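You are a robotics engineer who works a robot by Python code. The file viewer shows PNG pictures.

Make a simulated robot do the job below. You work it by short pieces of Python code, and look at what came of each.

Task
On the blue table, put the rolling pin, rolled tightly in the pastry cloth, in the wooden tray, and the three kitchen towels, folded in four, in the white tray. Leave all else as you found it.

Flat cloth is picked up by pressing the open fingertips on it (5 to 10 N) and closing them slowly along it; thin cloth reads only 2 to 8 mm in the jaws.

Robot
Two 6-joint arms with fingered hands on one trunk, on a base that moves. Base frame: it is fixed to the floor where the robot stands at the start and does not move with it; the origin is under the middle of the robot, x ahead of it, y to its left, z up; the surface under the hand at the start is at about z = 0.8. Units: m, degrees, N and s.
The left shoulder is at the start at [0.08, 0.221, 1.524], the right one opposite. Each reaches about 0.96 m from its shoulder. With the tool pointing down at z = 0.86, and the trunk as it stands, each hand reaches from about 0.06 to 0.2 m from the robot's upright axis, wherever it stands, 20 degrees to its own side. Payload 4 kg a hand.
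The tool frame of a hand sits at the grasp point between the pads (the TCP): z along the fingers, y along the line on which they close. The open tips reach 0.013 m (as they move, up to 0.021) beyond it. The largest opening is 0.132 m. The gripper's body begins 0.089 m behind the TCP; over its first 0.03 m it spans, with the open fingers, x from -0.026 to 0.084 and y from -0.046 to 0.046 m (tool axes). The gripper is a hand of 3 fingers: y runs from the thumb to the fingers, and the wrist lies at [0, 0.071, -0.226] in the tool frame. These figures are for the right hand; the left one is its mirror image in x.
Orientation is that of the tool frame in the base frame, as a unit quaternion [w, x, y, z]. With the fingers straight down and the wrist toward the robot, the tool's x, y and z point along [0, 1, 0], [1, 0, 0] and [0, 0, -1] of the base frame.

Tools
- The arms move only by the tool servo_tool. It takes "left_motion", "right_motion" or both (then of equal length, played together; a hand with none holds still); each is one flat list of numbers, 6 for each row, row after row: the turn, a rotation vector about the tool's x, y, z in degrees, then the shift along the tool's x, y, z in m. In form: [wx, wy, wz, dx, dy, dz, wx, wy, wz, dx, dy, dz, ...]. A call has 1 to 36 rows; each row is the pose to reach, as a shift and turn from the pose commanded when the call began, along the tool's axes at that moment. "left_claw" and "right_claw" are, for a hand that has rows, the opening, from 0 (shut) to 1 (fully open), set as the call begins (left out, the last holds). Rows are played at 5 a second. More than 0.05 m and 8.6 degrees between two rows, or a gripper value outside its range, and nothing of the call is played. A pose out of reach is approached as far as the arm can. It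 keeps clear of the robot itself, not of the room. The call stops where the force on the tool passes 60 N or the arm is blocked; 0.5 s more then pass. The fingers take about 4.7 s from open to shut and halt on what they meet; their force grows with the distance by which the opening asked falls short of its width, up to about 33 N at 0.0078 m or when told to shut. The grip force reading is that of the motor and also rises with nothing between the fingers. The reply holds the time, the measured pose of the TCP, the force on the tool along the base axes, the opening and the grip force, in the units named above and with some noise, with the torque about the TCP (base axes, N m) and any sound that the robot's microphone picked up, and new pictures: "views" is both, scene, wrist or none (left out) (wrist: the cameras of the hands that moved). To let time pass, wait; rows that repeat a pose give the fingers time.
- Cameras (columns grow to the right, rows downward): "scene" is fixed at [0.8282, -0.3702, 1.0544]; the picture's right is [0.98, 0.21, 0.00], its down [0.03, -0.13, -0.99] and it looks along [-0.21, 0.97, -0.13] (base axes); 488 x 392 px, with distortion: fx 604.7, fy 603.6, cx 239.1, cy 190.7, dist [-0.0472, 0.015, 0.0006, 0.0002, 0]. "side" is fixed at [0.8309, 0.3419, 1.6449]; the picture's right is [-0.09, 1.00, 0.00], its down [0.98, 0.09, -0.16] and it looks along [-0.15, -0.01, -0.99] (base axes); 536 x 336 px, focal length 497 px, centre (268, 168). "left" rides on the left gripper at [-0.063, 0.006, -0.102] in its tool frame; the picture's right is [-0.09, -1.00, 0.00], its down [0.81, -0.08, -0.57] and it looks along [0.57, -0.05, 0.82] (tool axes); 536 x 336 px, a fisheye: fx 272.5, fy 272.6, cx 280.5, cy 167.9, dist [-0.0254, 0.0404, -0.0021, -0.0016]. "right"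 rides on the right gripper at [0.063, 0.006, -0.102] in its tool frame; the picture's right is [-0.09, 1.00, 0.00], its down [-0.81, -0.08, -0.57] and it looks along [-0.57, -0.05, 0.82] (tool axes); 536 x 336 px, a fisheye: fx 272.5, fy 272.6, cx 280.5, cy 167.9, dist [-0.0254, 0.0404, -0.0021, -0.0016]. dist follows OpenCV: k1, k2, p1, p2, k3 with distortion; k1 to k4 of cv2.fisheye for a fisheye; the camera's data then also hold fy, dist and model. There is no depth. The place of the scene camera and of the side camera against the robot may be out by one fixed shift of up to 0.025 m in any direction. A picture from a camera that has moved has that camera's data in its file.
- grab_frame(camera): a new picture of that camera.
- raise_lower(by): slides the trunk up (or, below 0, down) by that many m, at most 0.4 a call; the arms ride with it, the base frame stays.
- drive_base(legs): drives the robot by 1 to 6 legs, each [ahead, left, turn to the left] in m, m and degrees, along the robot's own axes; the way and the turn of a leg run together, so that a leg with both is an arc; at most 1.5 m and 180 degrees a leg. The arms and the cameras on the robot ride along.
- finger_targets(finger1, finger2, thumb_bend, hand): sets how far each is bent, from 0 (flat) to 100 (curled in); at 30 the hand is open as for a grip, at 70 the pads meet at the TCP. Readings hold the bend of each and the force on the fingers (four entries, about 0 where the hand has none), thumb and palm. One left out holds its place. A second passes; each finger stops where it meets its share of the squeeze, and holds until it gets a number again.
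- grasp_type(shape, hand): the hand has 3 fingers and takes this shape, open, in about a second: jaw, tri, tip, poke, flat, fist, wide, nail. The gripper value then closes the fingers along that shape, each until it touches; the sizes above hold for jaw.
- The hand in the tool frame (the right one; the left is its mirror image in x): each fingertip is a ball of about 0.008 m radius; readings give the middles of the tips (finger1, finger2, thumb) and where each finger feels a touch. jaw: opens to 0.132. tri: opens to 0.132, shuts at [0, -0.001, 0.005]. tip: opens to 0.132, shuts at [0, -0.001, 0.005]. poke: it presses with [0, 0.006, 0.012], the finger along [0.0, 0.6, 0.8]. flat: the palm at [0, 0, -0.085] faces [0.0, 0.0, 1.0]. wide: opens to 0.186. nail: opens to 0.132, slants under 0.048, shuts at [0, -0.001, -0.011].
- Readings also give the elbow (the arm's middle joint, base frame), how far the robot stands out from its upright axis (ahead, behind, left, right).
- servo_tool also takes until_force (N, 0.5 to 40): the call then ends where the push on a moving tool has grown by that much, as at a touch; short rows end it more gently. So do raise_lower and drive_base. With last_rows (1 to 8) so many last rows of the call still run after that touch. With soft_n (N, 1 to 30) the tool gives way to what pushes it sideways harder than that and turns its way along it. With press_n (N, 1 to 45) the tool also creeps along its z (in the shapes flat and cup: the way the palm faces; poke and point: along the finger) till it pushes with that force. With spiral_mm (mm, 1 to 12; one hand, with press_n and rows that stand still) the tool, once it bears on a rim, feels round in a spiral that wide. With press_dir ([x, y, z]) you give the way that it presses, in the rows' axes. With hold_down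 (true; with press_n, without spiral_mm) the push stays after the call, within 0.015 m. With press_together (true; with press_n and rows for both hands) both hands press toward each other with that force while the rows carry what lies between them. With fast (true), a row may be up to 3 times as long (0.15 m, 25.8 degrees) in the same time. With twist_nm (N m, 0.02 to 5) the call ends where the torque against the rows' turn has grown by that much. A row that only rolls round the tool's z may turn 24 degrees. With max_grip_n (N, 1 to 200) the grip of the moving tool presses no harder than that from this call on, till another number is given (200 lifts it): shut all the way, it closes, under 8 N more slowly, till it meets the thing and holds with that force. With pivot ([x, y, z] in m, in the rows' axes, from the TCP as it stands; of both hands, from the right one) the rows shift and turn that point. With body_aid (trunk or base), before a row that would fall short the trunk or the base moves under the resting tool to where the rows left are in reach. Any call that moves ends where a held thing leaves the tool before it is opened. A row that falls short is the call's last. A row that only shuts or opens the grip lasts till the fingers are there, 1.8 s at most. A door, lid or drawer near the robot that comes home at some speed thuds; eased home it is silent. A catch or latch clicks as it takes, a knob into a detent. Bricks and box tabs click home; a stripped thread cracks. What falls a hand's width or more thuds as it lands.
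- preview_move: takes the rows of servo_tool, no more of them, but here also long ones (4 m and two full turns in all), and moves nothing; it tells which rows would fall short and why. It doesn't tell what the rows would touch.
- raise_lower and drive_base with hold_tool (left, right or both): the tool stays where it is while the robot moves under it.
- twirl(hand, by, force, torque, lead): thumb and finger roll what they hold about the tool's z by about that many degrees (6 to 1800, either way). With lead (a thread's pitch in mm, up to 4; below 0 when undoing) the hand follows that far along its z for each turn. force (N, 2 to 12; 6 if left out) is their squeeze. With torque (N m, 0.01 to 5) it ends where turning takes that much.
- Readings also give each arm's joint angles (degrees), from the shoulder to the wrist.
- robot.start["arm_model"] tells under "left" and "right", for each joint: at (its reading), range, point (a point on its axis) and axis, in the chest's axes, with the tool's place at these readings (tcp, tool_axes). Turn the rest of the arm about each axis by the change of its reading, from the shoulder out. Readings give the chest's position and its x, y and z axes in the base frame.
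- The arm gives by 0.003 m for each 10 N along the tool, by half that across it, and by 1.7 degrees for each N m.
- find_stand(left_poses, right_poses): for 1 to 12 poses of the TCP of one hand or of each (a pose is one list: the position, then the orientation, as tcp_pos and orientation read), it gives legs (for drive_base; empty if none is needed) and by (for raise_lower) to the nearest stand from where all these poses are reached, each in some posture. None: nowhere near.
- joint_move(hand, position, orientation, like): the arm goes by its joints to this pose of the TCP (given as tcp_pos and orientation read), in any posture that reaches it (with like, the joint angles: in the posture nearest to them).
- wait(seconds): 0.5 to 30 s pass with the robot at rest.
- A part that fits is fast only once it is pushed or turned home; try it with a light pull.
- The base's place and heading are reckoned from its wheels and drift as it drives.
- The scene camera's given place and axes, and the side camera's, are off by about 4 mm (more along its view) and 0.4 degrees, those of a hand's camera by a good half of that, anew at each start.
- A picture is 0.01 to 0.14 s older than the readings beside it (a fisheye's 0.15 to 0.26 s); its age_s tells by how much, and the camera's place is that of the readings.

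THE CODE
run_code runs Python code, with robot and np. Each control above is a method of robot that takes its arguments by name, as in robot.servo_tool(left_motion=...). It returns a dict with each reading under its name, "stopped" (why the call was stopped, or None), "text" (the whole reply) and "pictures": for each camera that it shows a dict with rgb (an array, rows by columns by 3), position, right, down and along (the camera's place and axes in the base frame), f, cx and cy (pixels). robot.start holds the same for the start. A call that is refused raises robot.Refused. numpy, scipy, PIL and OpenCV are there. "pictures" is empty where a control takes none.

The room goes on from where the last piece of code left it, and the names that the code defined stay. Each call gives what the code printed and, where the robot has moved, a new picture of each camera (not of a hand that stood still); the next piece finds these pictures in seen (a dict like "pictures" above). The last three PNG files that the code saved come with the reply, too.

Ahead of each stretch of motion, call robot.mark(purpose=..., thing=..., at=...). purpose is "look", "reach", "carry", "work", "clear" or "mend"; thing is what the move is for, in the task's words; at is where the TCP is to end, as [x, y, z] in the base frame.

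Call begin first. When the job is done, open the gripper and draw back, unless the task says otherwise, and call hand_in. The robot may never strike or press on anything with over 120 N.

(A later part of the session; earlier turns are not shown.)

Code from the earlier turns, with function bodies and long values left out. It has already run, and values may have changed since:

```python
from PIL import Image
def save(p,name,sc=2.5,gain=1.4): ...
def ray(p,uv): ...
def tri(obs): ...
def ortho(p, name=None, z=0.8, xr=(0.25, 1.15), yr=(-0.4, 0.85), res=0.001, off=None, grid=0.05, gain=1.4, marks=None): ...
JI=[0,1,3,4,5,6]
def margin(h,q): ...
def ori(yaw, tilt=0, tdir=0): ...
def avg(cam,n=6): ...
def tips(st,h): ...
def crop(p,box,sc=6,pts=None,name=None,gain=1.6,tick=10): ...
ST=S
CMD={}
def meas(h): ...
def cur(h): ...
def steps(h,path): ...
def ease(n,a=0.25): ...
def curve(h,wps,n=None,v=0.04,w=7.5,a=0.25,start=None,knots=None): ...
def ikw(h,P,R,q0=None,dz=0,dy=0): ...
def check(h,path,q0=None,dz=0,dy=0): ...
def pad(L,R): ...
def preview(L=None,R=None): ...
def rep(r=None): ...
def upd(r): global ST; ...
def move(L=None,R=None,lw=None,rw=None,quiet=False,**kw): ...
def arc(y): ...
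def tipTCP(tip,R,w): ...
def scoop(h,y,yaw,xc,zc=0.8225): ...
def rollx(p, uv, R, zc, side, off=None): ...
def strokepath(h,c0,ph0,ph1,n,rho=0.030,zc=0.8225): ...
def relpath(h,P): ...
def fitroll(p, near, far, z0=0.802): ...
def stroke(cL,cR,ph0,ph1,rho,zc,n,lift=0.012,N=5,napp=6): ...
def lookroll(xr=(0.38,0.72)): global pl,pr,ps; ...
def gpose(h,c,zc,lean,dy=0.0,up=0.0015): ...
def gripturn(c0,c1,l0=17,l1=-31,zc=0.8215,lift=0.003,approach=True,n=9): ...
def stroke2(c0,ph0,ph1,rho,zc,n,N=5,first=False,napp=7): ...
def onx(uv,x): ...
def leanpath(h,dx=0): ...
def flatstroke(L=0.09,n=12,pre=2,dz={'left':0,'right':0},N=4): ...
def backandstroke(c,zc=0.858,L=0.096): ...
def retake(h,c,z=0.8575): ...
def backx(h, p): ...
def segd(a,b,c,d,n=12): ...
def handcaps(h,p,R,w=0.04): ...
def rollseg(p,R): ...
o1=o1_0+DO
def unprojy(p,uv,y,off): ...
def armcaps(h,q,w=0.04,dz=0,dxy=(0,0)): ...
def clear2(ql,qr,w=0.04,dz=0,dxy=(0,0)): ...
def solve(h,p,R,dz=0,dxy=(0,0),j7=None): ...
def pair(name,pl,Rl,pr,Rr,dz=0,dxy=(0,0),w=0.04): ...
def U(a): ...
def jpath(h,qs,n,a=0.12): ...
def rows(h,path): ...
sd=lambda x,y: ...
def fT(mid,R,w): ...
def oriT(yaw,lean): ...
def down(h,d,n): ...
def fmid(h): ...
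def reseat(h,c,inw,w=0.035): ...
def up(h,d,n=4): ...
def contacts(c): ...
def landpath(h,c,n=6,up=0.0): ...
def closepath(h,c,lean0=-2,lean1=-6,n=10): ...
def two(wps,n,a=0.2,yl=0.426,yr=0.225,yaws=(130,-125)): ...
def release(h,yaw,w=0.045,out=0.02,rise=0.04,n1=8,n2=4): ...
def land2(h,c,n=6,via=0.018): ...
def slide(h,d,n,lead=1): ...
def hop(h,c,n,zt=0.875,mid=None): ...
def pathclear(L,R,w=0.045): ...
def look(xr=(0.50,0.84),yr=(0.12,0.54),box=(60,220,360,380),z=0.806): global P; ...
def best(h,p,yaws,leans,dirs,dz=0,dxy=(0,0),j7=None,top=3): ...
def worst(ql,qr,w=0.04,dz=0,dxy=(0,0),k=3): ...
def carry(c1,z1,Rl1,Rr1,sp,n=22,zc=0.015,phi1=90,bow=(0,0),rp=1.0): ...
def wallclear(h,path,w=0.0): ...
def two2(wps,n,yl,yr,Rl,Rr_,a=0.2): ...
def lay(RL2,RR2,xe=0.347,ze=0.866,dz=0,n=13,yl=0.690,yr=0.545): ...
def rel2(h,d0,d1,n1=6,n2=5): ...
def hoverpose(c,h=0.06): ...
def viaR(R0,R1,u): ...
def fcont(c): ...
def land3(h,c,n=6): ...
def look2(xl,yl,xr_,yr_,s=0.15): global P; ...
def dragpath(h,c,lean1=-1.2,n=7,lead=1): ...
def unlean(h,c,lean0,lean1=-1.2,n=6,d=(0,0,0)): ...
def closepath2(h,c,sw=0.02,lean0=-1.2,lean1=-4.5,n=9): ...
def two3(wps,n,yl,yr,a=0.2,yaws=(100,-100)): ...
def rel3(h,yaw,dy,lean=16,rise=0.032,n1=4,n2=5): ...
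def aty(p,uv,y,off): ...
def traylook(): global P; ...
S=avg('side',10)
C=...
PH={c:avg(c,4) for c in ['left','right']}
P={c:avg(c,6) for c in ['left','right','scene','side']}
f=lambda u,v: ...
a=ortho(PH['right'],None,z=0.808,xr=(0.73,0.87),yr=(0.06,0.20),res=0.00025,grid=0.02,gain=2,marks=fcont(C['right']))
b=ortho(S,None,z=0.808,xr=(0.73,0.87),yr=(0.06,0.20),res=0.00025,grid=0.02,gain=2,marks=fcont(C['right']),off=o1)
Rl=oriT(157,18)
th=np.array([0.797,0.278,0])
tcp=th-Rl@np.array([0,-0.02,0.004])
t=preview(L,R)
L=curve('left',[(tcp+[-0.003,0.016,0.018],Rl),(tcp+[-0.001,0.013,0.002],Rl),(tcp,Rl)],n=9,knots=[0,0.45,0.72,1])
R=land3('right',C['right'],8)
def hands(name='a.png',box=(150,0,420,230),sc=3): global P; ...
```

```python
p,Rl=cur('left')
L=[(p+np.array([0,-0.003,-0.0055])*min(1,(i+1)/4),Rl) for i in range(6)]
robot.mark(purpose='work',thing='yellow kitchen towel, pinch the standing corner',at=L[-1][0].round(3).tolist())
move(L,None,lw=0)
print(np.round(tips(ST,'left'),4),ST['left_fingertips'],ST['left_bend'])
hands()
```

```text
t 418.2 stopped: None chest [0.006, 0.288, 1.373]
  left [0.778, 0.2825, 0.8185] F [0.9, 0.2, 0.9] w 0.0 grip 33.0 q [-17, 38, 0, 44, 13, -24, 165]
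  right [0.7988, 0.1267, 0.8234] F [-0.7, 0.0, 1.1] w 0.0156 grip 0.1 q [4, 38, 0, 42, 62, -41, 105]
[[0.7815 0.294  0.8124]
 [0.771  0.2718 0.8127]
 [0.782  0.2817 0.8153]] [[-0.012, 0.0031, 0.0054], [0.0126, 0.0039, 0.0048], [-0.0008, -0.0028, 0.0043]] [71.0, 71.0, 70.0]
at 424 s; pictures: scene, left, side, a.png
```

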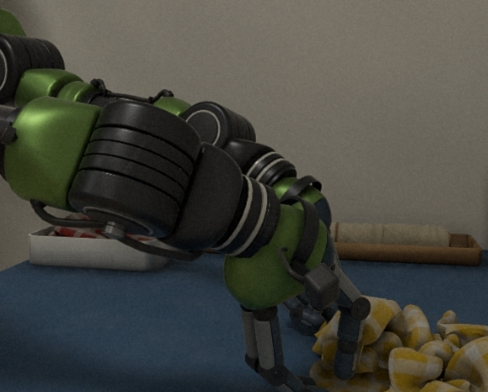

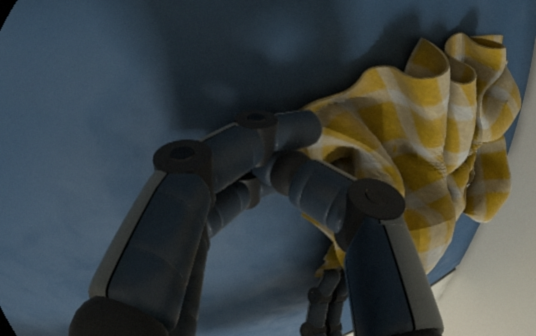

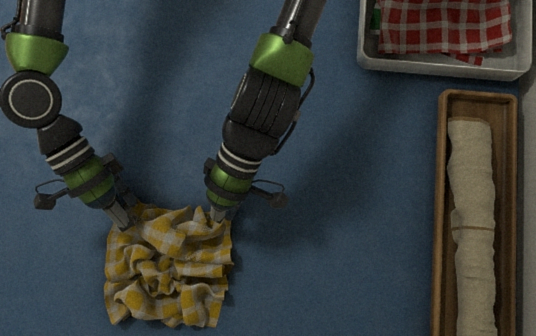

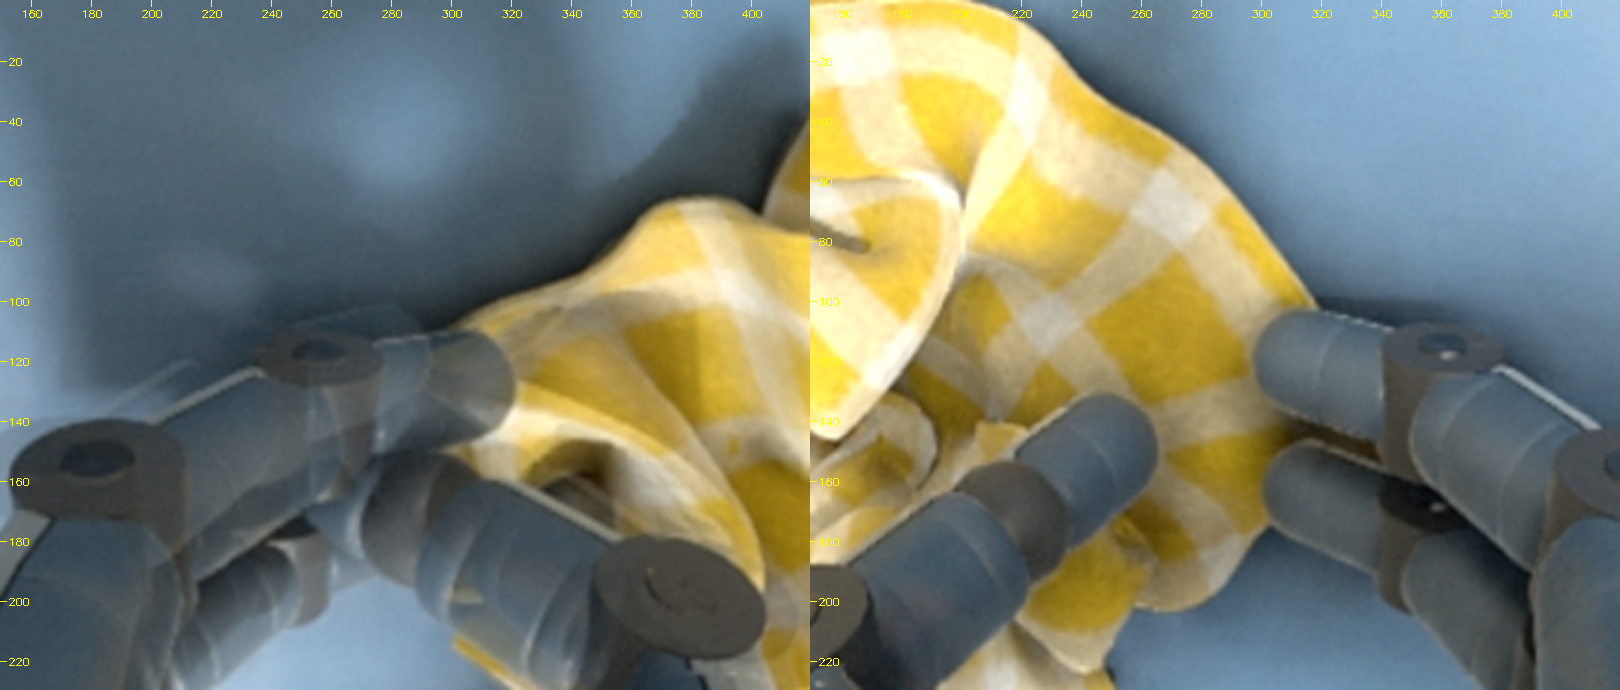

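```python
r=robot.wait(seconds=0.5); upd(r); rep(r)
print(np.round(tips(ST,'left'),4),ST['left_fingertips'],ST['left_bend'],ST['left_finger forces'])
P={c:avg(c,5) for c in ['left','right','scene','side']}
crop(P['left'],(150,50,420,260),5,name='a.png',gain=2.6,tick=20)
crop(P['right'],(160,200,300,336),7,name='b.png',gain=2.6,tick=20)
ortho(P['side'],'c.png',z=0.812,xr=(0.72,0.92),yr=(0.18,0.36),res=0.00025,off=o1,grid=0.02,gain=1.9)
```

```text
t 426.7 stopped: None chest [0.006, 0.288, 1.373]
  left [0.778, 0.2825, 0.8185] F [1.0, 0.2, 0.9] w 0.0 grip 32.9 q [-17, 38, 0, 44, 13, -24, 165]
  right [0.7988, 0.1267, 0.8235] F [-0.5, 0.3, 1.5] w 0.0146 grip 0.1 q [4, 38, 0, 42, 62, -41, 105]
[[0.7907 0.2899 0.8208]
 [0.7777 0.2696 0.8199]
 [0.7678 0.2862 0.8186]] [[-0.0118, -0.0091, 0.0005], [0.012, -0.005, 0.0002], [0.0006, 0.0103, -0.0035]] [78.0, 76.0, 71.0] [0.1, 0.0, 0.0, 0.0, 0.1, 0.1]
at 434 s; pictures: scene, side, a.png, b.png, c.png
```

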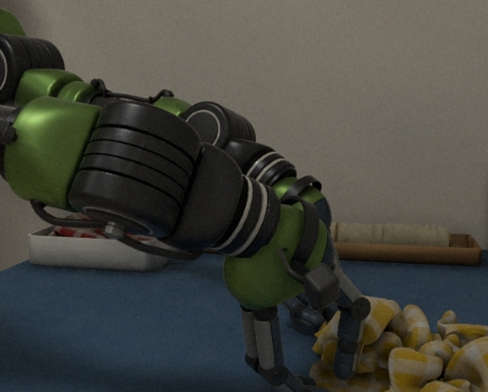

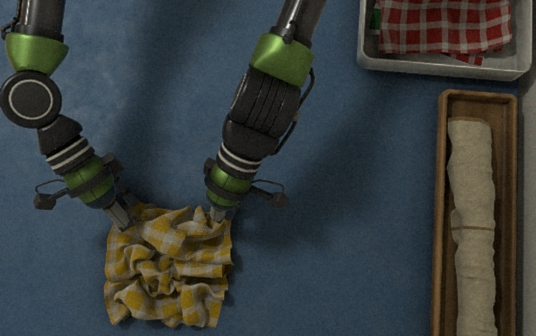

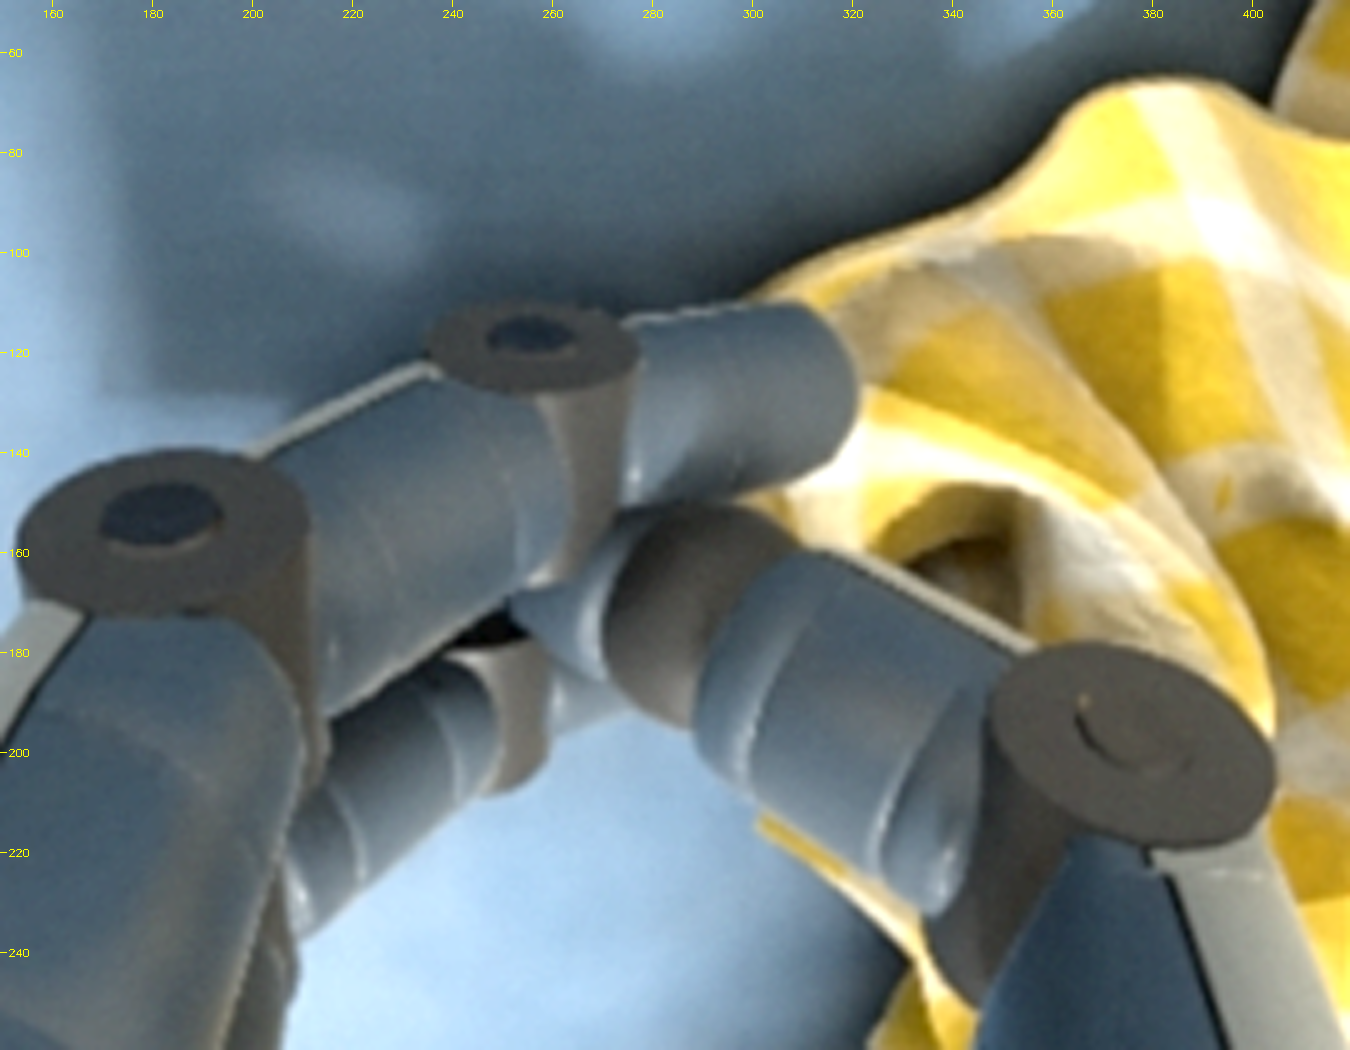

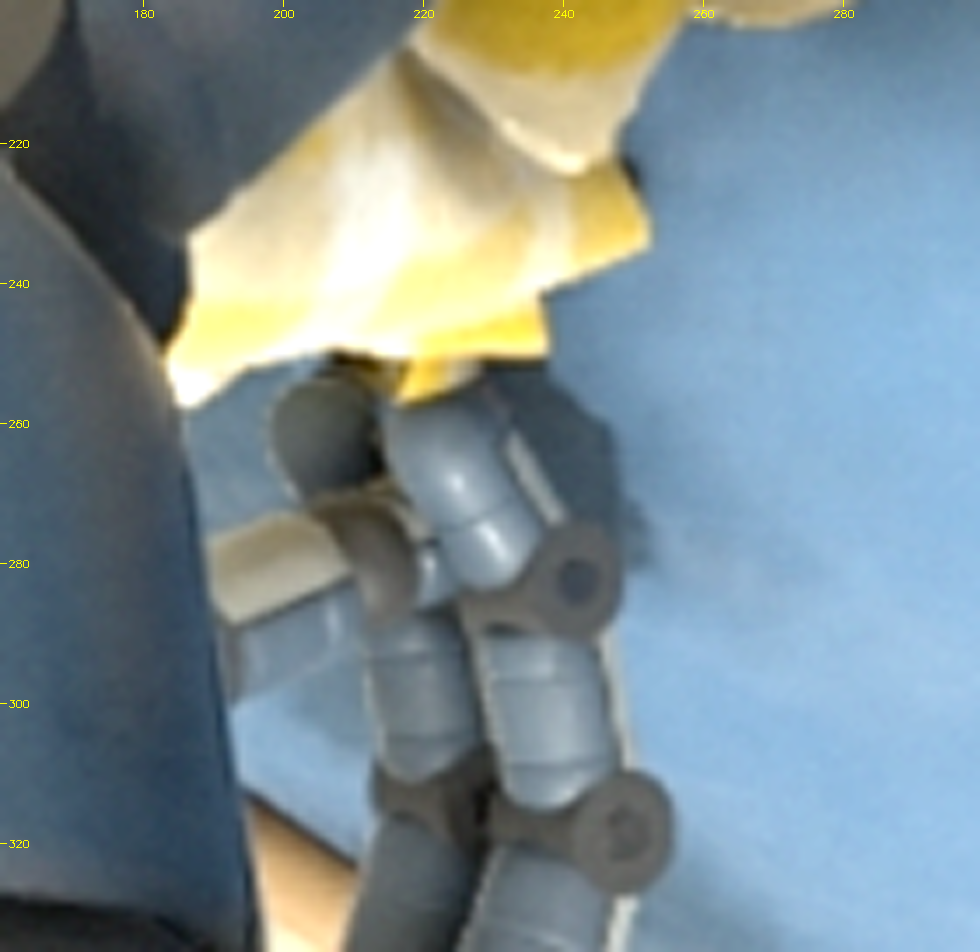

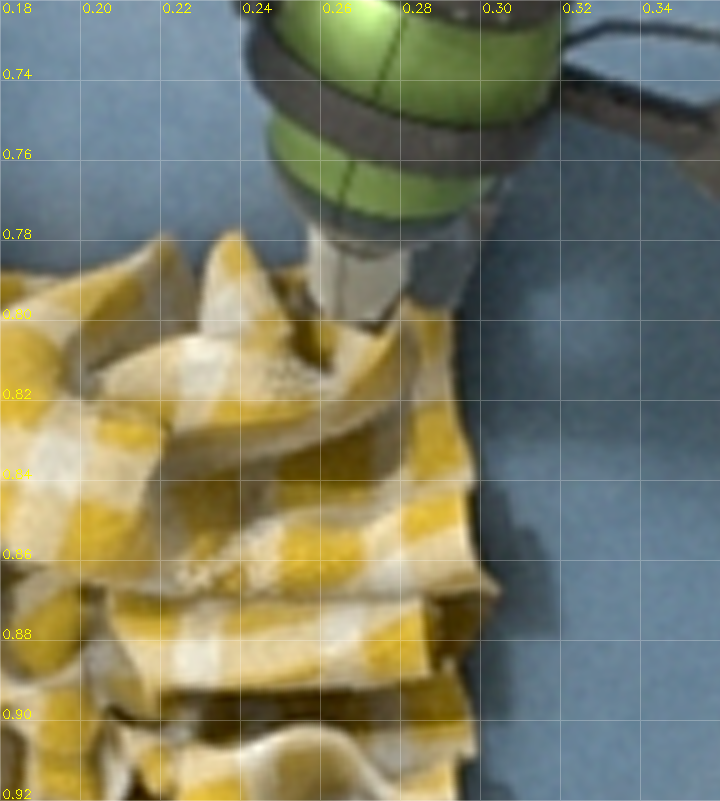

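```python
p,Rl=cur('left')
L=curve('left',[(p+[-0.002,0.002,0.018],oriT(152,19)),(p+[-0.006,0.004,0.036],oriT(145,20))],n=6)
robot.mark(purpose='mend',thing='yellow kitchen towel, left corner',at=L[-1][0].round(3).tolist())
move(L,None,lw=0.024)
P={c:avg(c,5) for c in ['left','right','scene','side']}
crop(P['left'],(170,20,400,200),6,name='a.png',gain=2.4,tick=20)
crop(P['right'],(160,200,300,336),7,name='b.png',gain=2.6,tick=20)
ortho(P['left'],'c.png',z=0.808,xr=(0.74,0.88),yr=(0.20,0.34),res=0.0002,grid=0.02,gain=2.2)
```

```text
t 436.3 stopped: None chest [0.006, 0.288, 1.373]
  left [0.7722, 0.2863, 0.8543] F [1.1, 0.2, 0.8] w 0.0243 grip 0.1 q [-14, 35, 0, 54, 34, -35, 141]
  right [0.7989, 0.1267, 0.8235] F [-0.8, 0.1, 1.5] w 0.0146 grip 0.0 q [4, 38, 0, 42, 62, -41, 105]
at 436 s; pictures: scene, left, side, a.png, b.png, c.png
```

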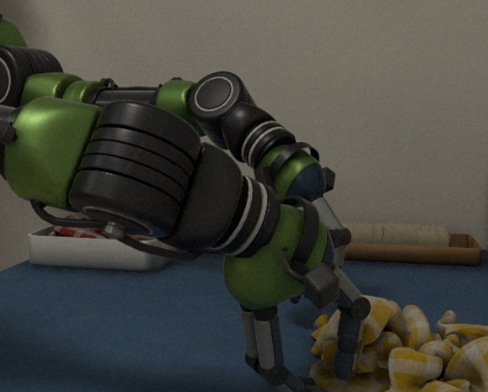

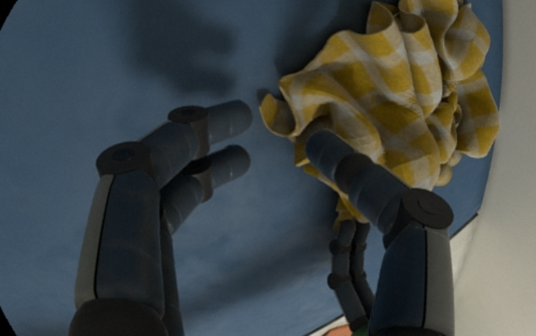

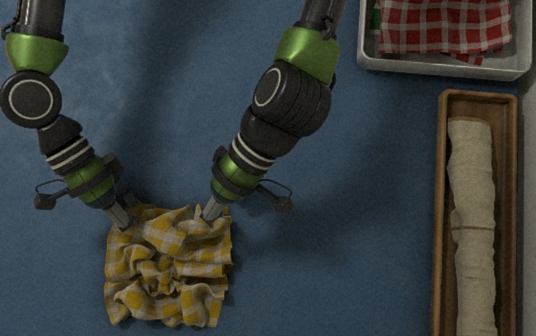

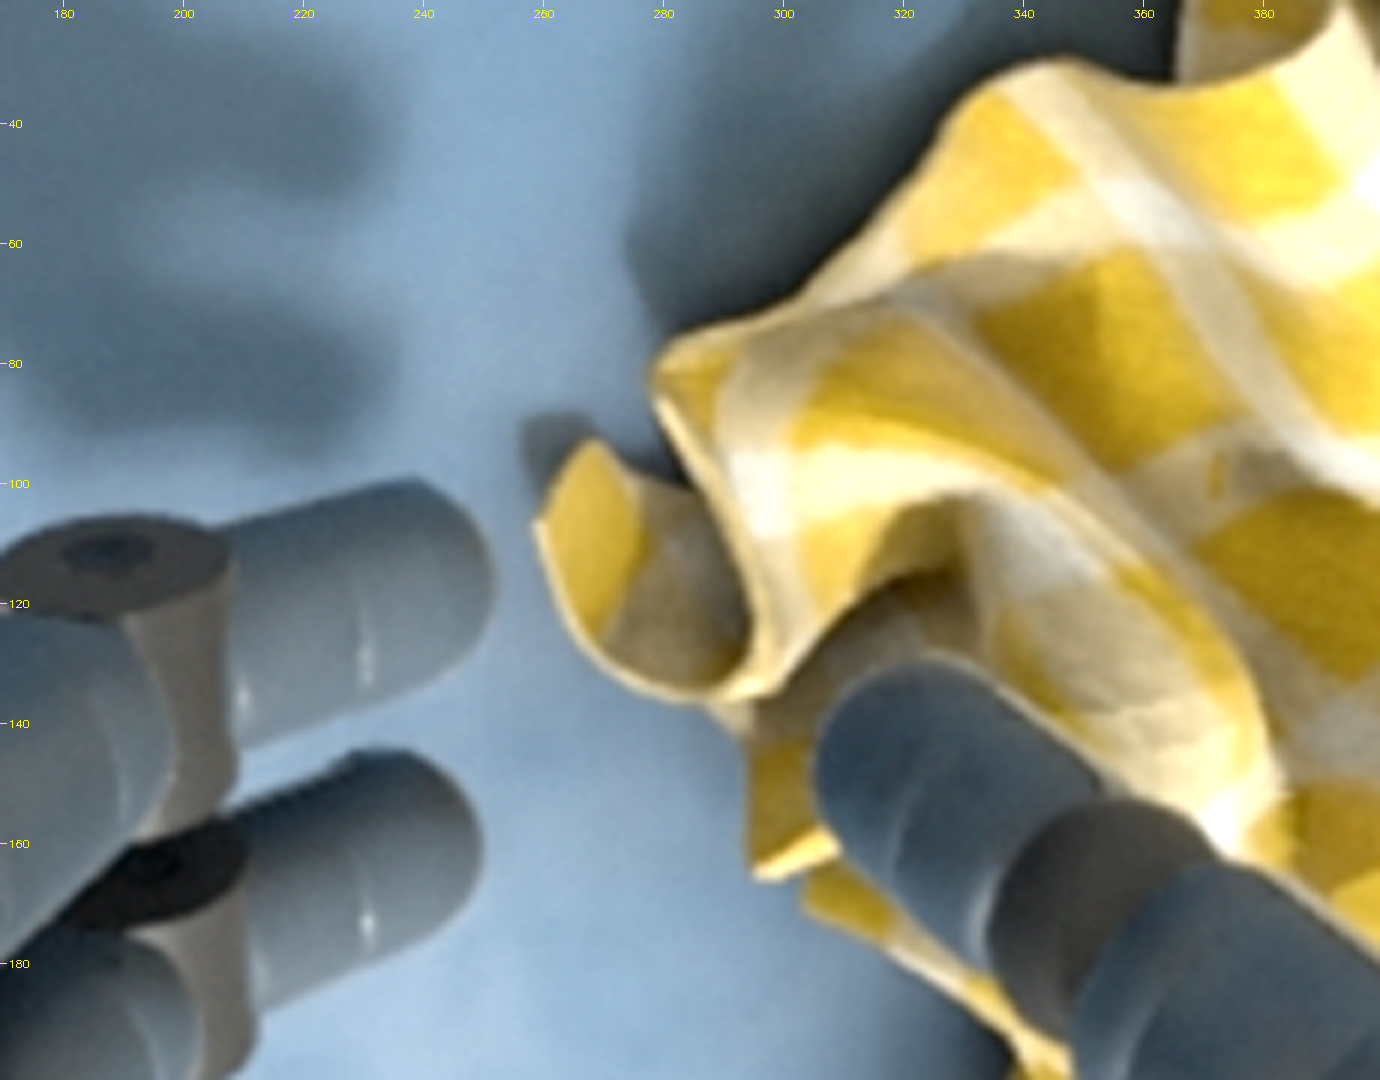

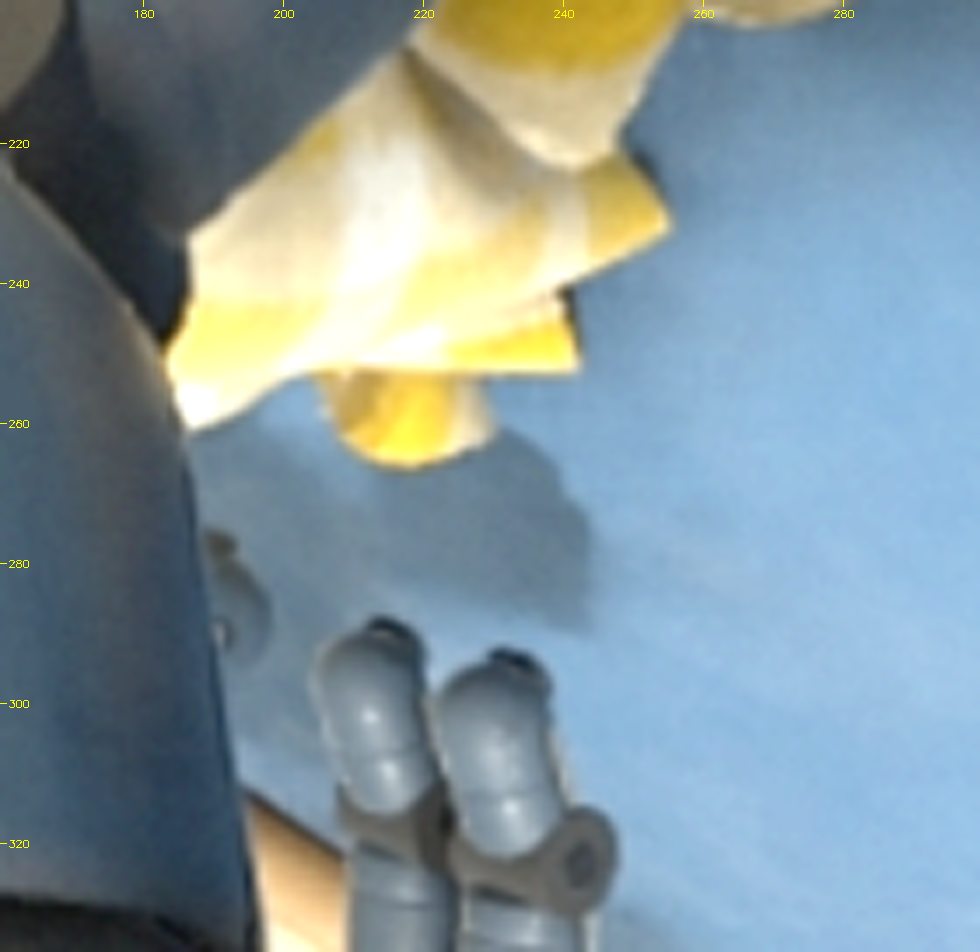

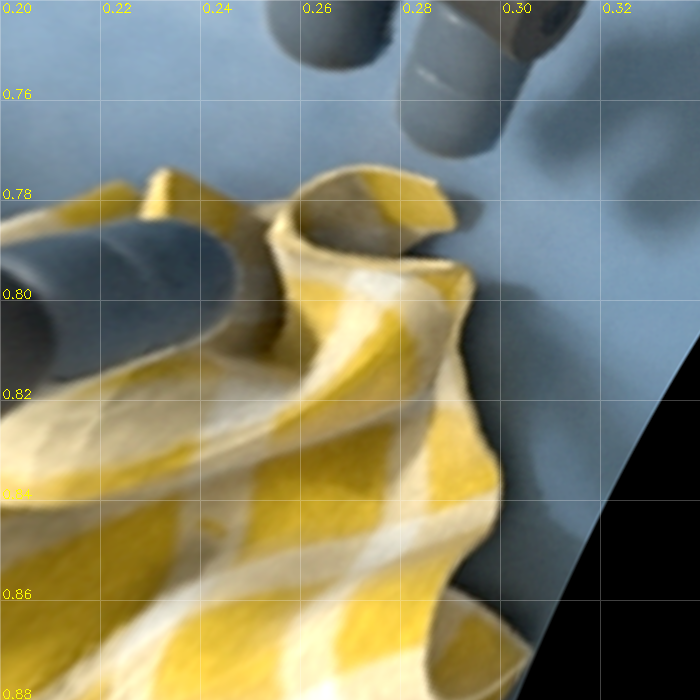

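```python
Rl=ori(149,22,-12); w=0.04
offm=Rl@np.array([0.012,w/2+0.008,0.005]); offp=Rl@np.array([-0.012,w/2+0.008,0.005]); offt=Rl@np.array([0,-w/2-0.008,0.004])
fp=[(0.758,0.256,0.834),(0.770,0.254,0.825),(0.784,0.2525,0.8205),(0.791,0.252,0.816),(0.792,0.252,0.8125)]
L=curve('left',[(np.array(q)-offm,Rl) for q in fp],n=11,knots=[0,0.35,0.55,0.72,0.87,1],a=0.15)
e=L[-1][0]; print(e,e+offm,e+offp,e+offt)
print(check('left',L),steps('left',L)); t=preview(L); print(t)
```

```text
[0.81818513 0.24871432 0.82851697] [0.792  0.252  0.8125] [0.80380439 0.27269031 0.81542704] [0.84176585 0.23438252 0.83472576]
err 0.0080 margin 10 q [-19, 54, 0, 12, 50, -8, 119] (np.float64(0.013020452273094856), np.float64(2.561219642826343))
left hand would fall short: row 9, 10, 11 (row 9: the arm is stretched; short by 0.004 m and 0.0 degrees; the last pose is in reach with the trunk moved by -0.15 m; with body_aid the robot looks for a place from which the rows are in reach)
left fingertips at the last pose, as now bent (base frame): [[0.809, 0.268, 0.818], [0.797, 0.247, 0.815], [0.835, 0.237, 0.832]]
at 436 s; pictures: scene, side
```

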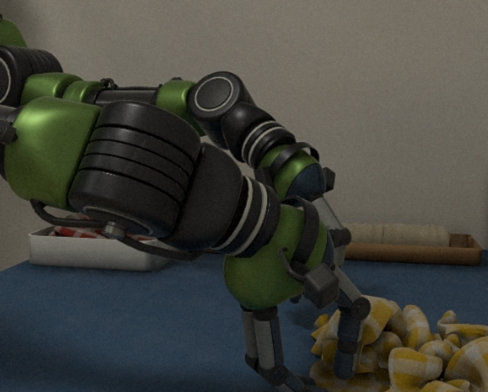

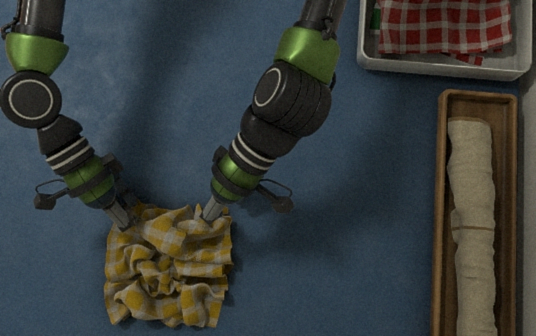

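```python
for w in (0.024,0.04):
  for yaw,t_,td in ((149,26,-16),(149,30,-18),(153,28,-15),(155,30,-14),(145,28,-20)):
    Rl=ori(yaw,t_,td); offm=Rl@np.array([0.012,w/2+0.008,0.005]); offp=Rl@np.array([-0.012,w/2+0.008,0.005]); offt=Rl@np.array([0,-w/2-0.008,0.004])
    e=np.array([0.792,0.252,0.8105])-offm
    q,er=ikw('left',e,Rl,ST['left_joint angles']); print(w,yaw,t_,td,'e%.3f m%.0f'%(er,margin('left',q)),np.round(q[JI]),(e+offp).round(3),(e+offt).round(3))
```

```text
0.024 149 26 -16 e0.000 m19 [-18.  49.  21.  60.  -9. 109.] [0.804 0.273 0.813] [0.828 0.243 0.83 ]
0.024 149 30 -18 e0.000 m26 [-18.  44.  28.  72.  -9.  98.] [0.804 0.273 0.813] [0.827 0.244 0.832]
0.024 153 28 -15 e0.000 m24 [-19.  45.  26.  45.  -6. 127.] [0.802 0.274 0.813] [0.828 0.246 0.831]
0.024 155 30 -14 e0.000 m27 [-19.  43.  29.  36.  -4. 138.] [0.802 0.274 0.813] [0.827 0.247 0.832]
0.024 145 28 -20 e0.000 m21 [-18.  47.  23.  75. -12.  93.] [0.805 0.272 0.813] [0.827 0.241 0.831]
0.04 149 26 -16 e0.002 m10 [-19.  53.  12.  90.  -7.  80.] [0.804 0.273 0.813] [0.84  0.235 0.836]
0.04 149 30 -18 e0.000 m21 [-18.  47.  23.  85.  -8.  85.] [0.804 0.273 0.813] [0.838 0.236 0.84 ]
0.04 153 28 -15 e0.000 m18 [-19.  49.  20.  74.  -4.  99.] [0.802 0.274 0.813] [0.84  0.239 0.838]
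0.04 155 30 -14 e0.000 m23 [-19.  46.  25.  60.  -2. 113.] [0.802 0.274 0.813] [0.84  0.241 0.84 ]
0.04 145 28 -20 e0.000 m10 [-18.  53.  12.  99. -12.  68.] [0.805 0.272 0.813] [0.838 0.232 0.838]
at 436 s; pictures: none, as the robot has not moved
```

```python
def knuck(h,uv,xp):
    p=P[h]; t,Rr=meas(h); d=Rr.T@ray(p,np.array([uv],float))[0]; c=Rr.T@(np.array(p['position'])-t)
    return c+d*(xp-c[0])/d[0]
for xp in (0.019,0.022):
    print('L w.024',knuck('left',(187.5,112),-xp).round(4),knuck('left',(124,153),-xp).round(4),ST['left_fingertips'][0])
    print('R w.015',knuck('right',(361,114),xp).round(4),knuck('right',(425,155),xp).round(4),ST['right_fingertips'][0])
```

```text
L w.024 [-0.019   0.04   -0.0034] [-0.019   0.0523 -0.0363] [-0.0121, 0.02, 0.0059]
R w.015 [ 0.019   0.0337 -0.0044] [ 0.019   0.0471 -0.0366] [0.0118, 0.0152, 0.0051]
L w.024 [-0.022   0.0378 -0.01  ] [-0.022   0.0493 -0.0407] [-0.0121, 0.02, 0.0059]
R w.015 [ 0.022   0.0319 -0.011 ] [ 0.022   0.0443 -0.041 ] [0.0118, 0.0152, 0.0051]
at 436 s; pictures: none, as the robot has not moved
```

```python
Rl=ori(149,30,-19); w=0.04
offm=Rl@np.array([0.012,w/2+0.008,0.005])
fp=[(0.760,0.256,0.836),(0.771,0.254,0.827),(0.784,0.2525,0.8225),(0.790,0.252,0.818),(0.791,0.252,0.8145)]
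R0=cur('left')[1]
L=curve('left',[(np.array(q)-offm,viaR(R0,Rl,u)) for q,u in zip(fp,(0.7,0.9,1,1,1))],n=11,knots=[0,0.35,0.55,0.72,0.87,1],a=0.15)
print(check('left',L),steps('left',L)); t=preview(L); print(t[:40]); assert t.startswith('every')
robot.mark(purpose='mend',thing='yellow kitchen towel, near edge by the left corner',at=L[-1][0].round(3).tolist())
move(L,None,lw=0.04)
print(np.round(tips(ST,'left'),4))
hands(box=(150,20,420,260))
```

```text
err 0.0001 margin 25 q [-18, 45, 0, 27, 71, -9, 99] (np.float64(0.012507518441231174), np.float64(2.5004605633981365))
every row is in reach
left fingertips at
t 439.0 stopped: None chest [0.006, 0.288, 1.373]
  left [0.8156, 0.2491, 0.8324] F [1.4, -0.1, 1.0] w 0.0399 grip 0.1 q [-18, 44, 0, 30, 66, -10, 105]
  right [0.7988, 0.1266, 0.8234] F [-0.5, 0.1, 1.4] w 0.0146 grip 0.0 q [4, 38, 0, 42, 62, -41, 105]
[[0.803  0.2715 0.8152]
 [0.7914 0.2505 0.8141]
 [0.839  0.2341 0.8437]]
at 439 s; pictures: scene, left, side, a.png
```

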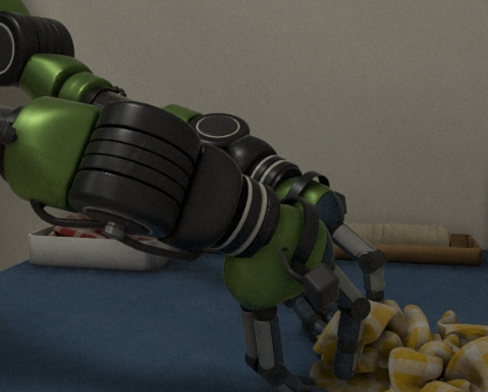

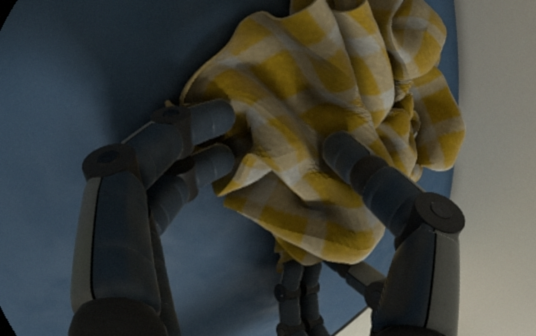

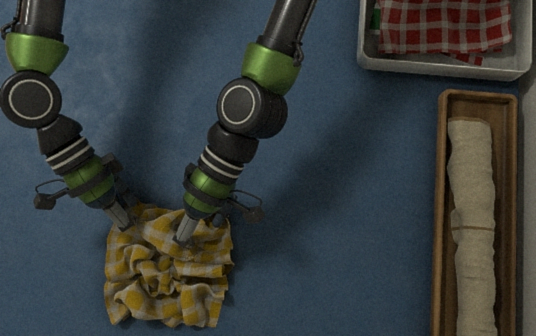

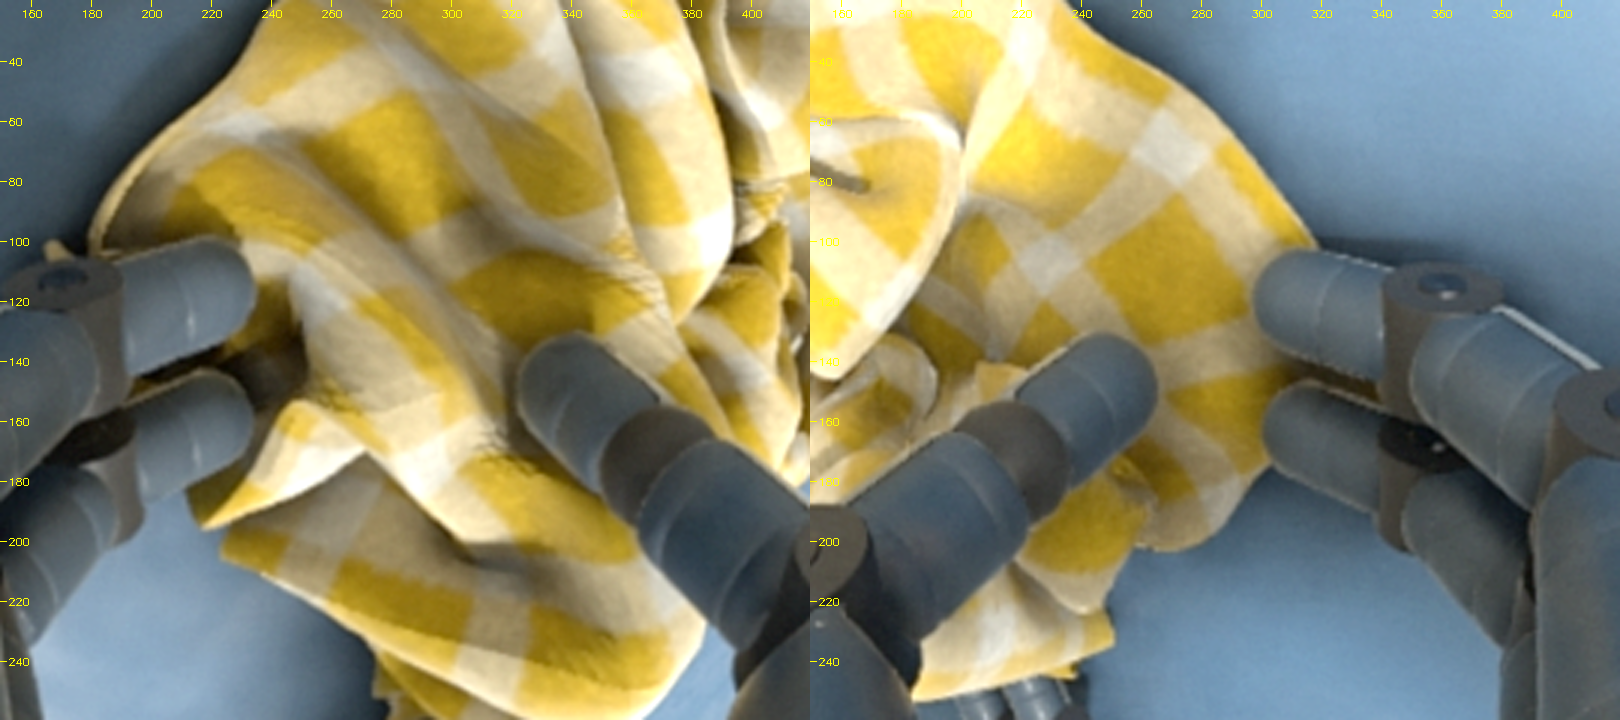

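```python
CMD.clear()
pl,R0=meas('left'); pr,R1=meas('right')
om=np.array(ST['left_fingertips'][1]); t=np.array(ST['right_fingertips']); orr=(t[0]+t[1])/2
a0=pl+R0@om; b0=pr+R1@orr; a0[2]-=0.002; b0[2]-=0.001
Rle=ori(138,21,-5); Rre=oriT(-126,20)
n=15; u=np.r_[0,0,0,ease(n-3,0.2)]
L=[];R=[]
for i,s in enumerate(u):
    A=viaR(R0,Rle,min(1,s*1.0)); B=viaR(R1,Rre,min(1,s))
    L.append((a0+np.array([-0.16,0.022,0])*s-A@om,A)); R.append((b0+np.array([-0.163,-0.052,0])*s-B@orr,B))
print(check('left',L),check('right',R),steps('left',L),pathclear(L,R).min()); t=preview(L,R); print(t); assert t.startswith('every')
robot.mark(purpose='work',thing='yellow kitchen towel, drag its near edge out',at=L[-1][0].round(3).tolist())
move(L,R,press_n=6)
print(np.round(tips(ST,'left'),4),np.round(tips(ST,'right'),4))
look(xr=(0.54,1.0),yr=(-0.04,0.42),box=(60,240,488,392))
```

```text
err 0.0001 margin 22 q [-23, 16, 0, 79, 13, -38, 150] err 0.0000 margin 37 q [13, 15, 0, 79, 56, -72, 106] (np.float64(0.0155973983747134), np.float64(1.5956597988548682)) 0.061
every row is in reach
left fingertips at the last pose, as now bent (base frame): [[0.645, 0.291, 0.817], [0.63, 0.273, 0.812], [0.677, 0.244, 0.832]]
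right fingertips at the last pose, as now bent (base frame): [[0.636, 0.061, 0.812], [0.616, 0.075, 0.812], [0.643, 0.091, 0.824]]
t 442.7 stopped: None chest [-0.002, 0.29, 1.373]
  left [0.6711, 0.2583, 0.8229] F [7.9, -2.3, 29.6] w 0.0403 grip 0.0 q [-23, 19, 0, 74, 13, -35, 150]
  right [0.6428, 0.0843, 0.819] F [5.5, 3.8, 29.2] w 0.0144 grip 0.0 q [12, 16, 0, 77, 57, -70, 104]
[[0.6594 0.2876 0.8105]
 [0.6479 0.2657 0.8086]
 [0.6928 0.2382 0.8282]] [[0.646  0.0683 0.8102]
 [0.627  0.0829 0.8092]
 [0.6524 0.097  0.8206]]
at 443 s; pictures: scene, right, left, side, a.png, b.png, c.png
```

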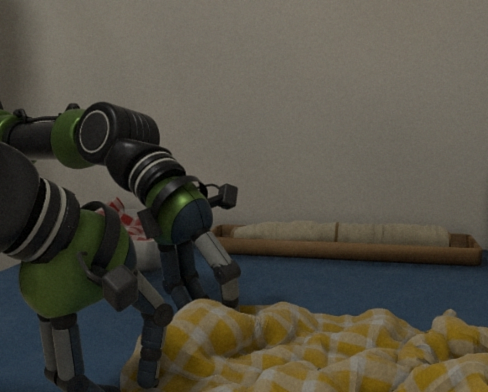

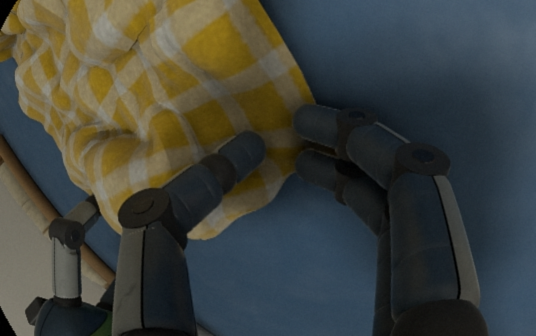

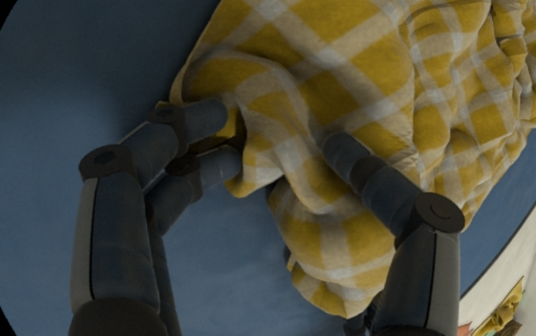

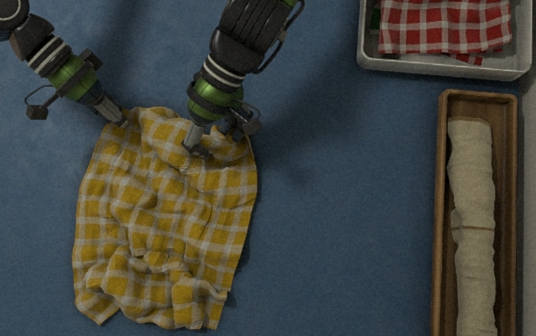

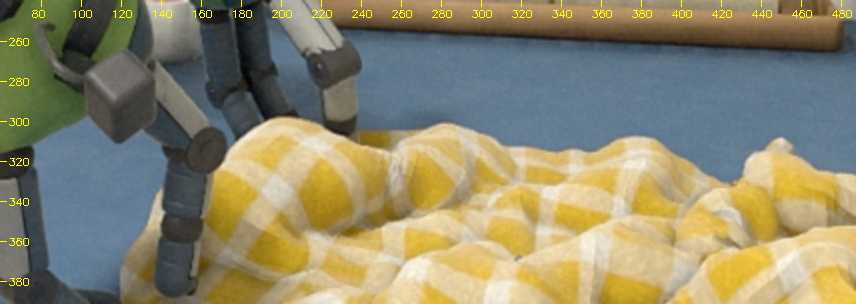

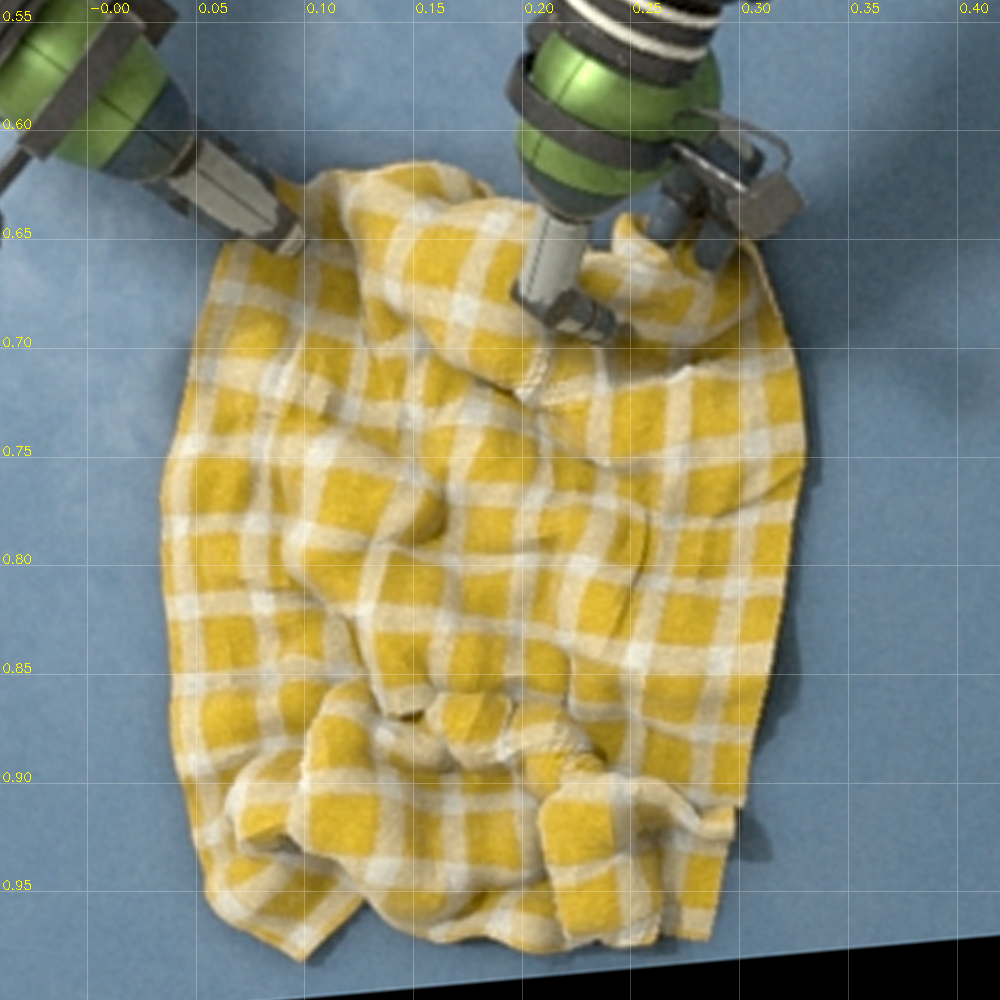

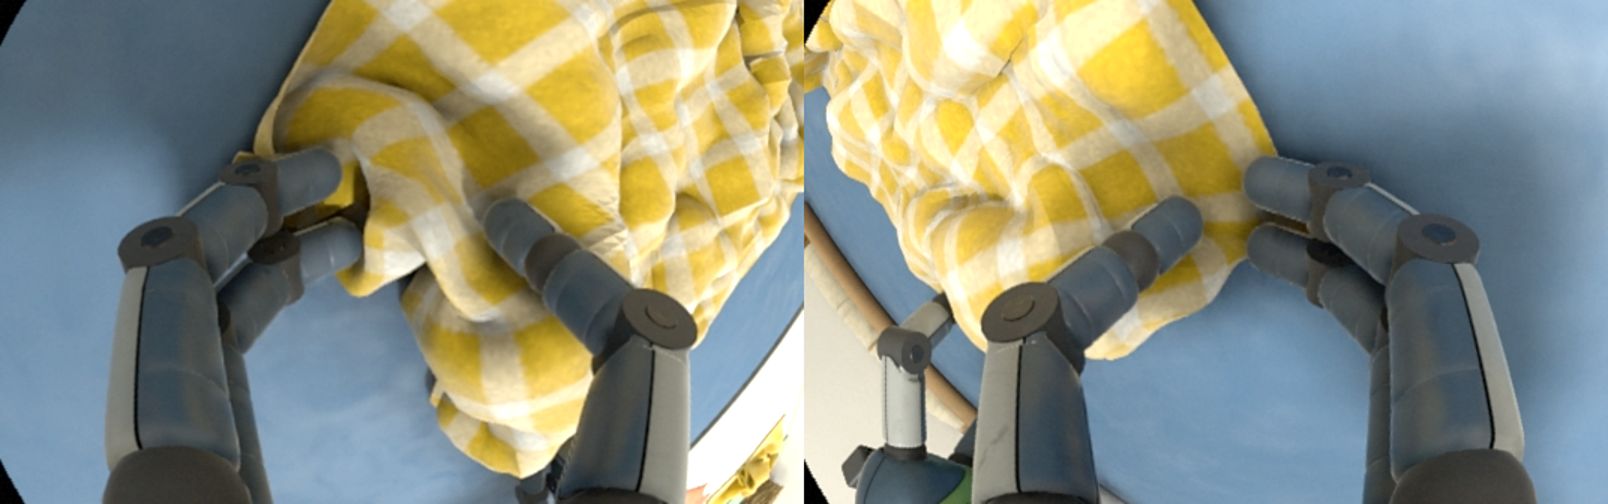

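```python
CMD.clear()
pl,R0=meas('left'); pr,R1=meas('right')
L=curve('left',[(pl+[-0.003,0.002,0.015],viaR(R0,oriT(135,18),0.4)),(pl+[-0.012,0.016,0.042],oriT(135,18))],n=6)
R=[(pr+[0.0,0.0,0.0],R1)]*6
robot.mark(purpose='reach',thing='yellow kitchen towel, left corner',at=L[-1][0].round(3).tolist())
move(L,R)
P={c:avg(c,5) for c in ['left','right','scene','side']}
crop(P['left'],(170,20,400,260),5,name='a.png',gain=2.2,tick=20)
ortho(P['side'],'b.png',z=0.81,xr=(0.58,0.78),yr=(0.03,0.37),res=0.0003,off=o1,grid=0.02,gain=1.9)
ortho(P['left'],'c.png',z=0.808,xr=(0.60,0.74),yr=(0.20,0.36),res=0.0002,grid=0.02,gain=2.2)
```

```text
t 445.2 stopped: None chest [0.0, 0.29, 1.373]
  left [0.6546, 0.2762, 0.8461] F [1.0, 1.0, 0.6] w 0.0395 grip 0.1 q [-16, 18, 0, 80, 33, -49, 141]
  right [0.6431, 0.085, 0.8206] F [2.7, 4.2, 33.3] w 0.0146 grip 0.0 q [12, 16, 0, 77, 57, -70, 105]
at 445 s; pictures: scene, left, side, a.png, b.png, c.png
```

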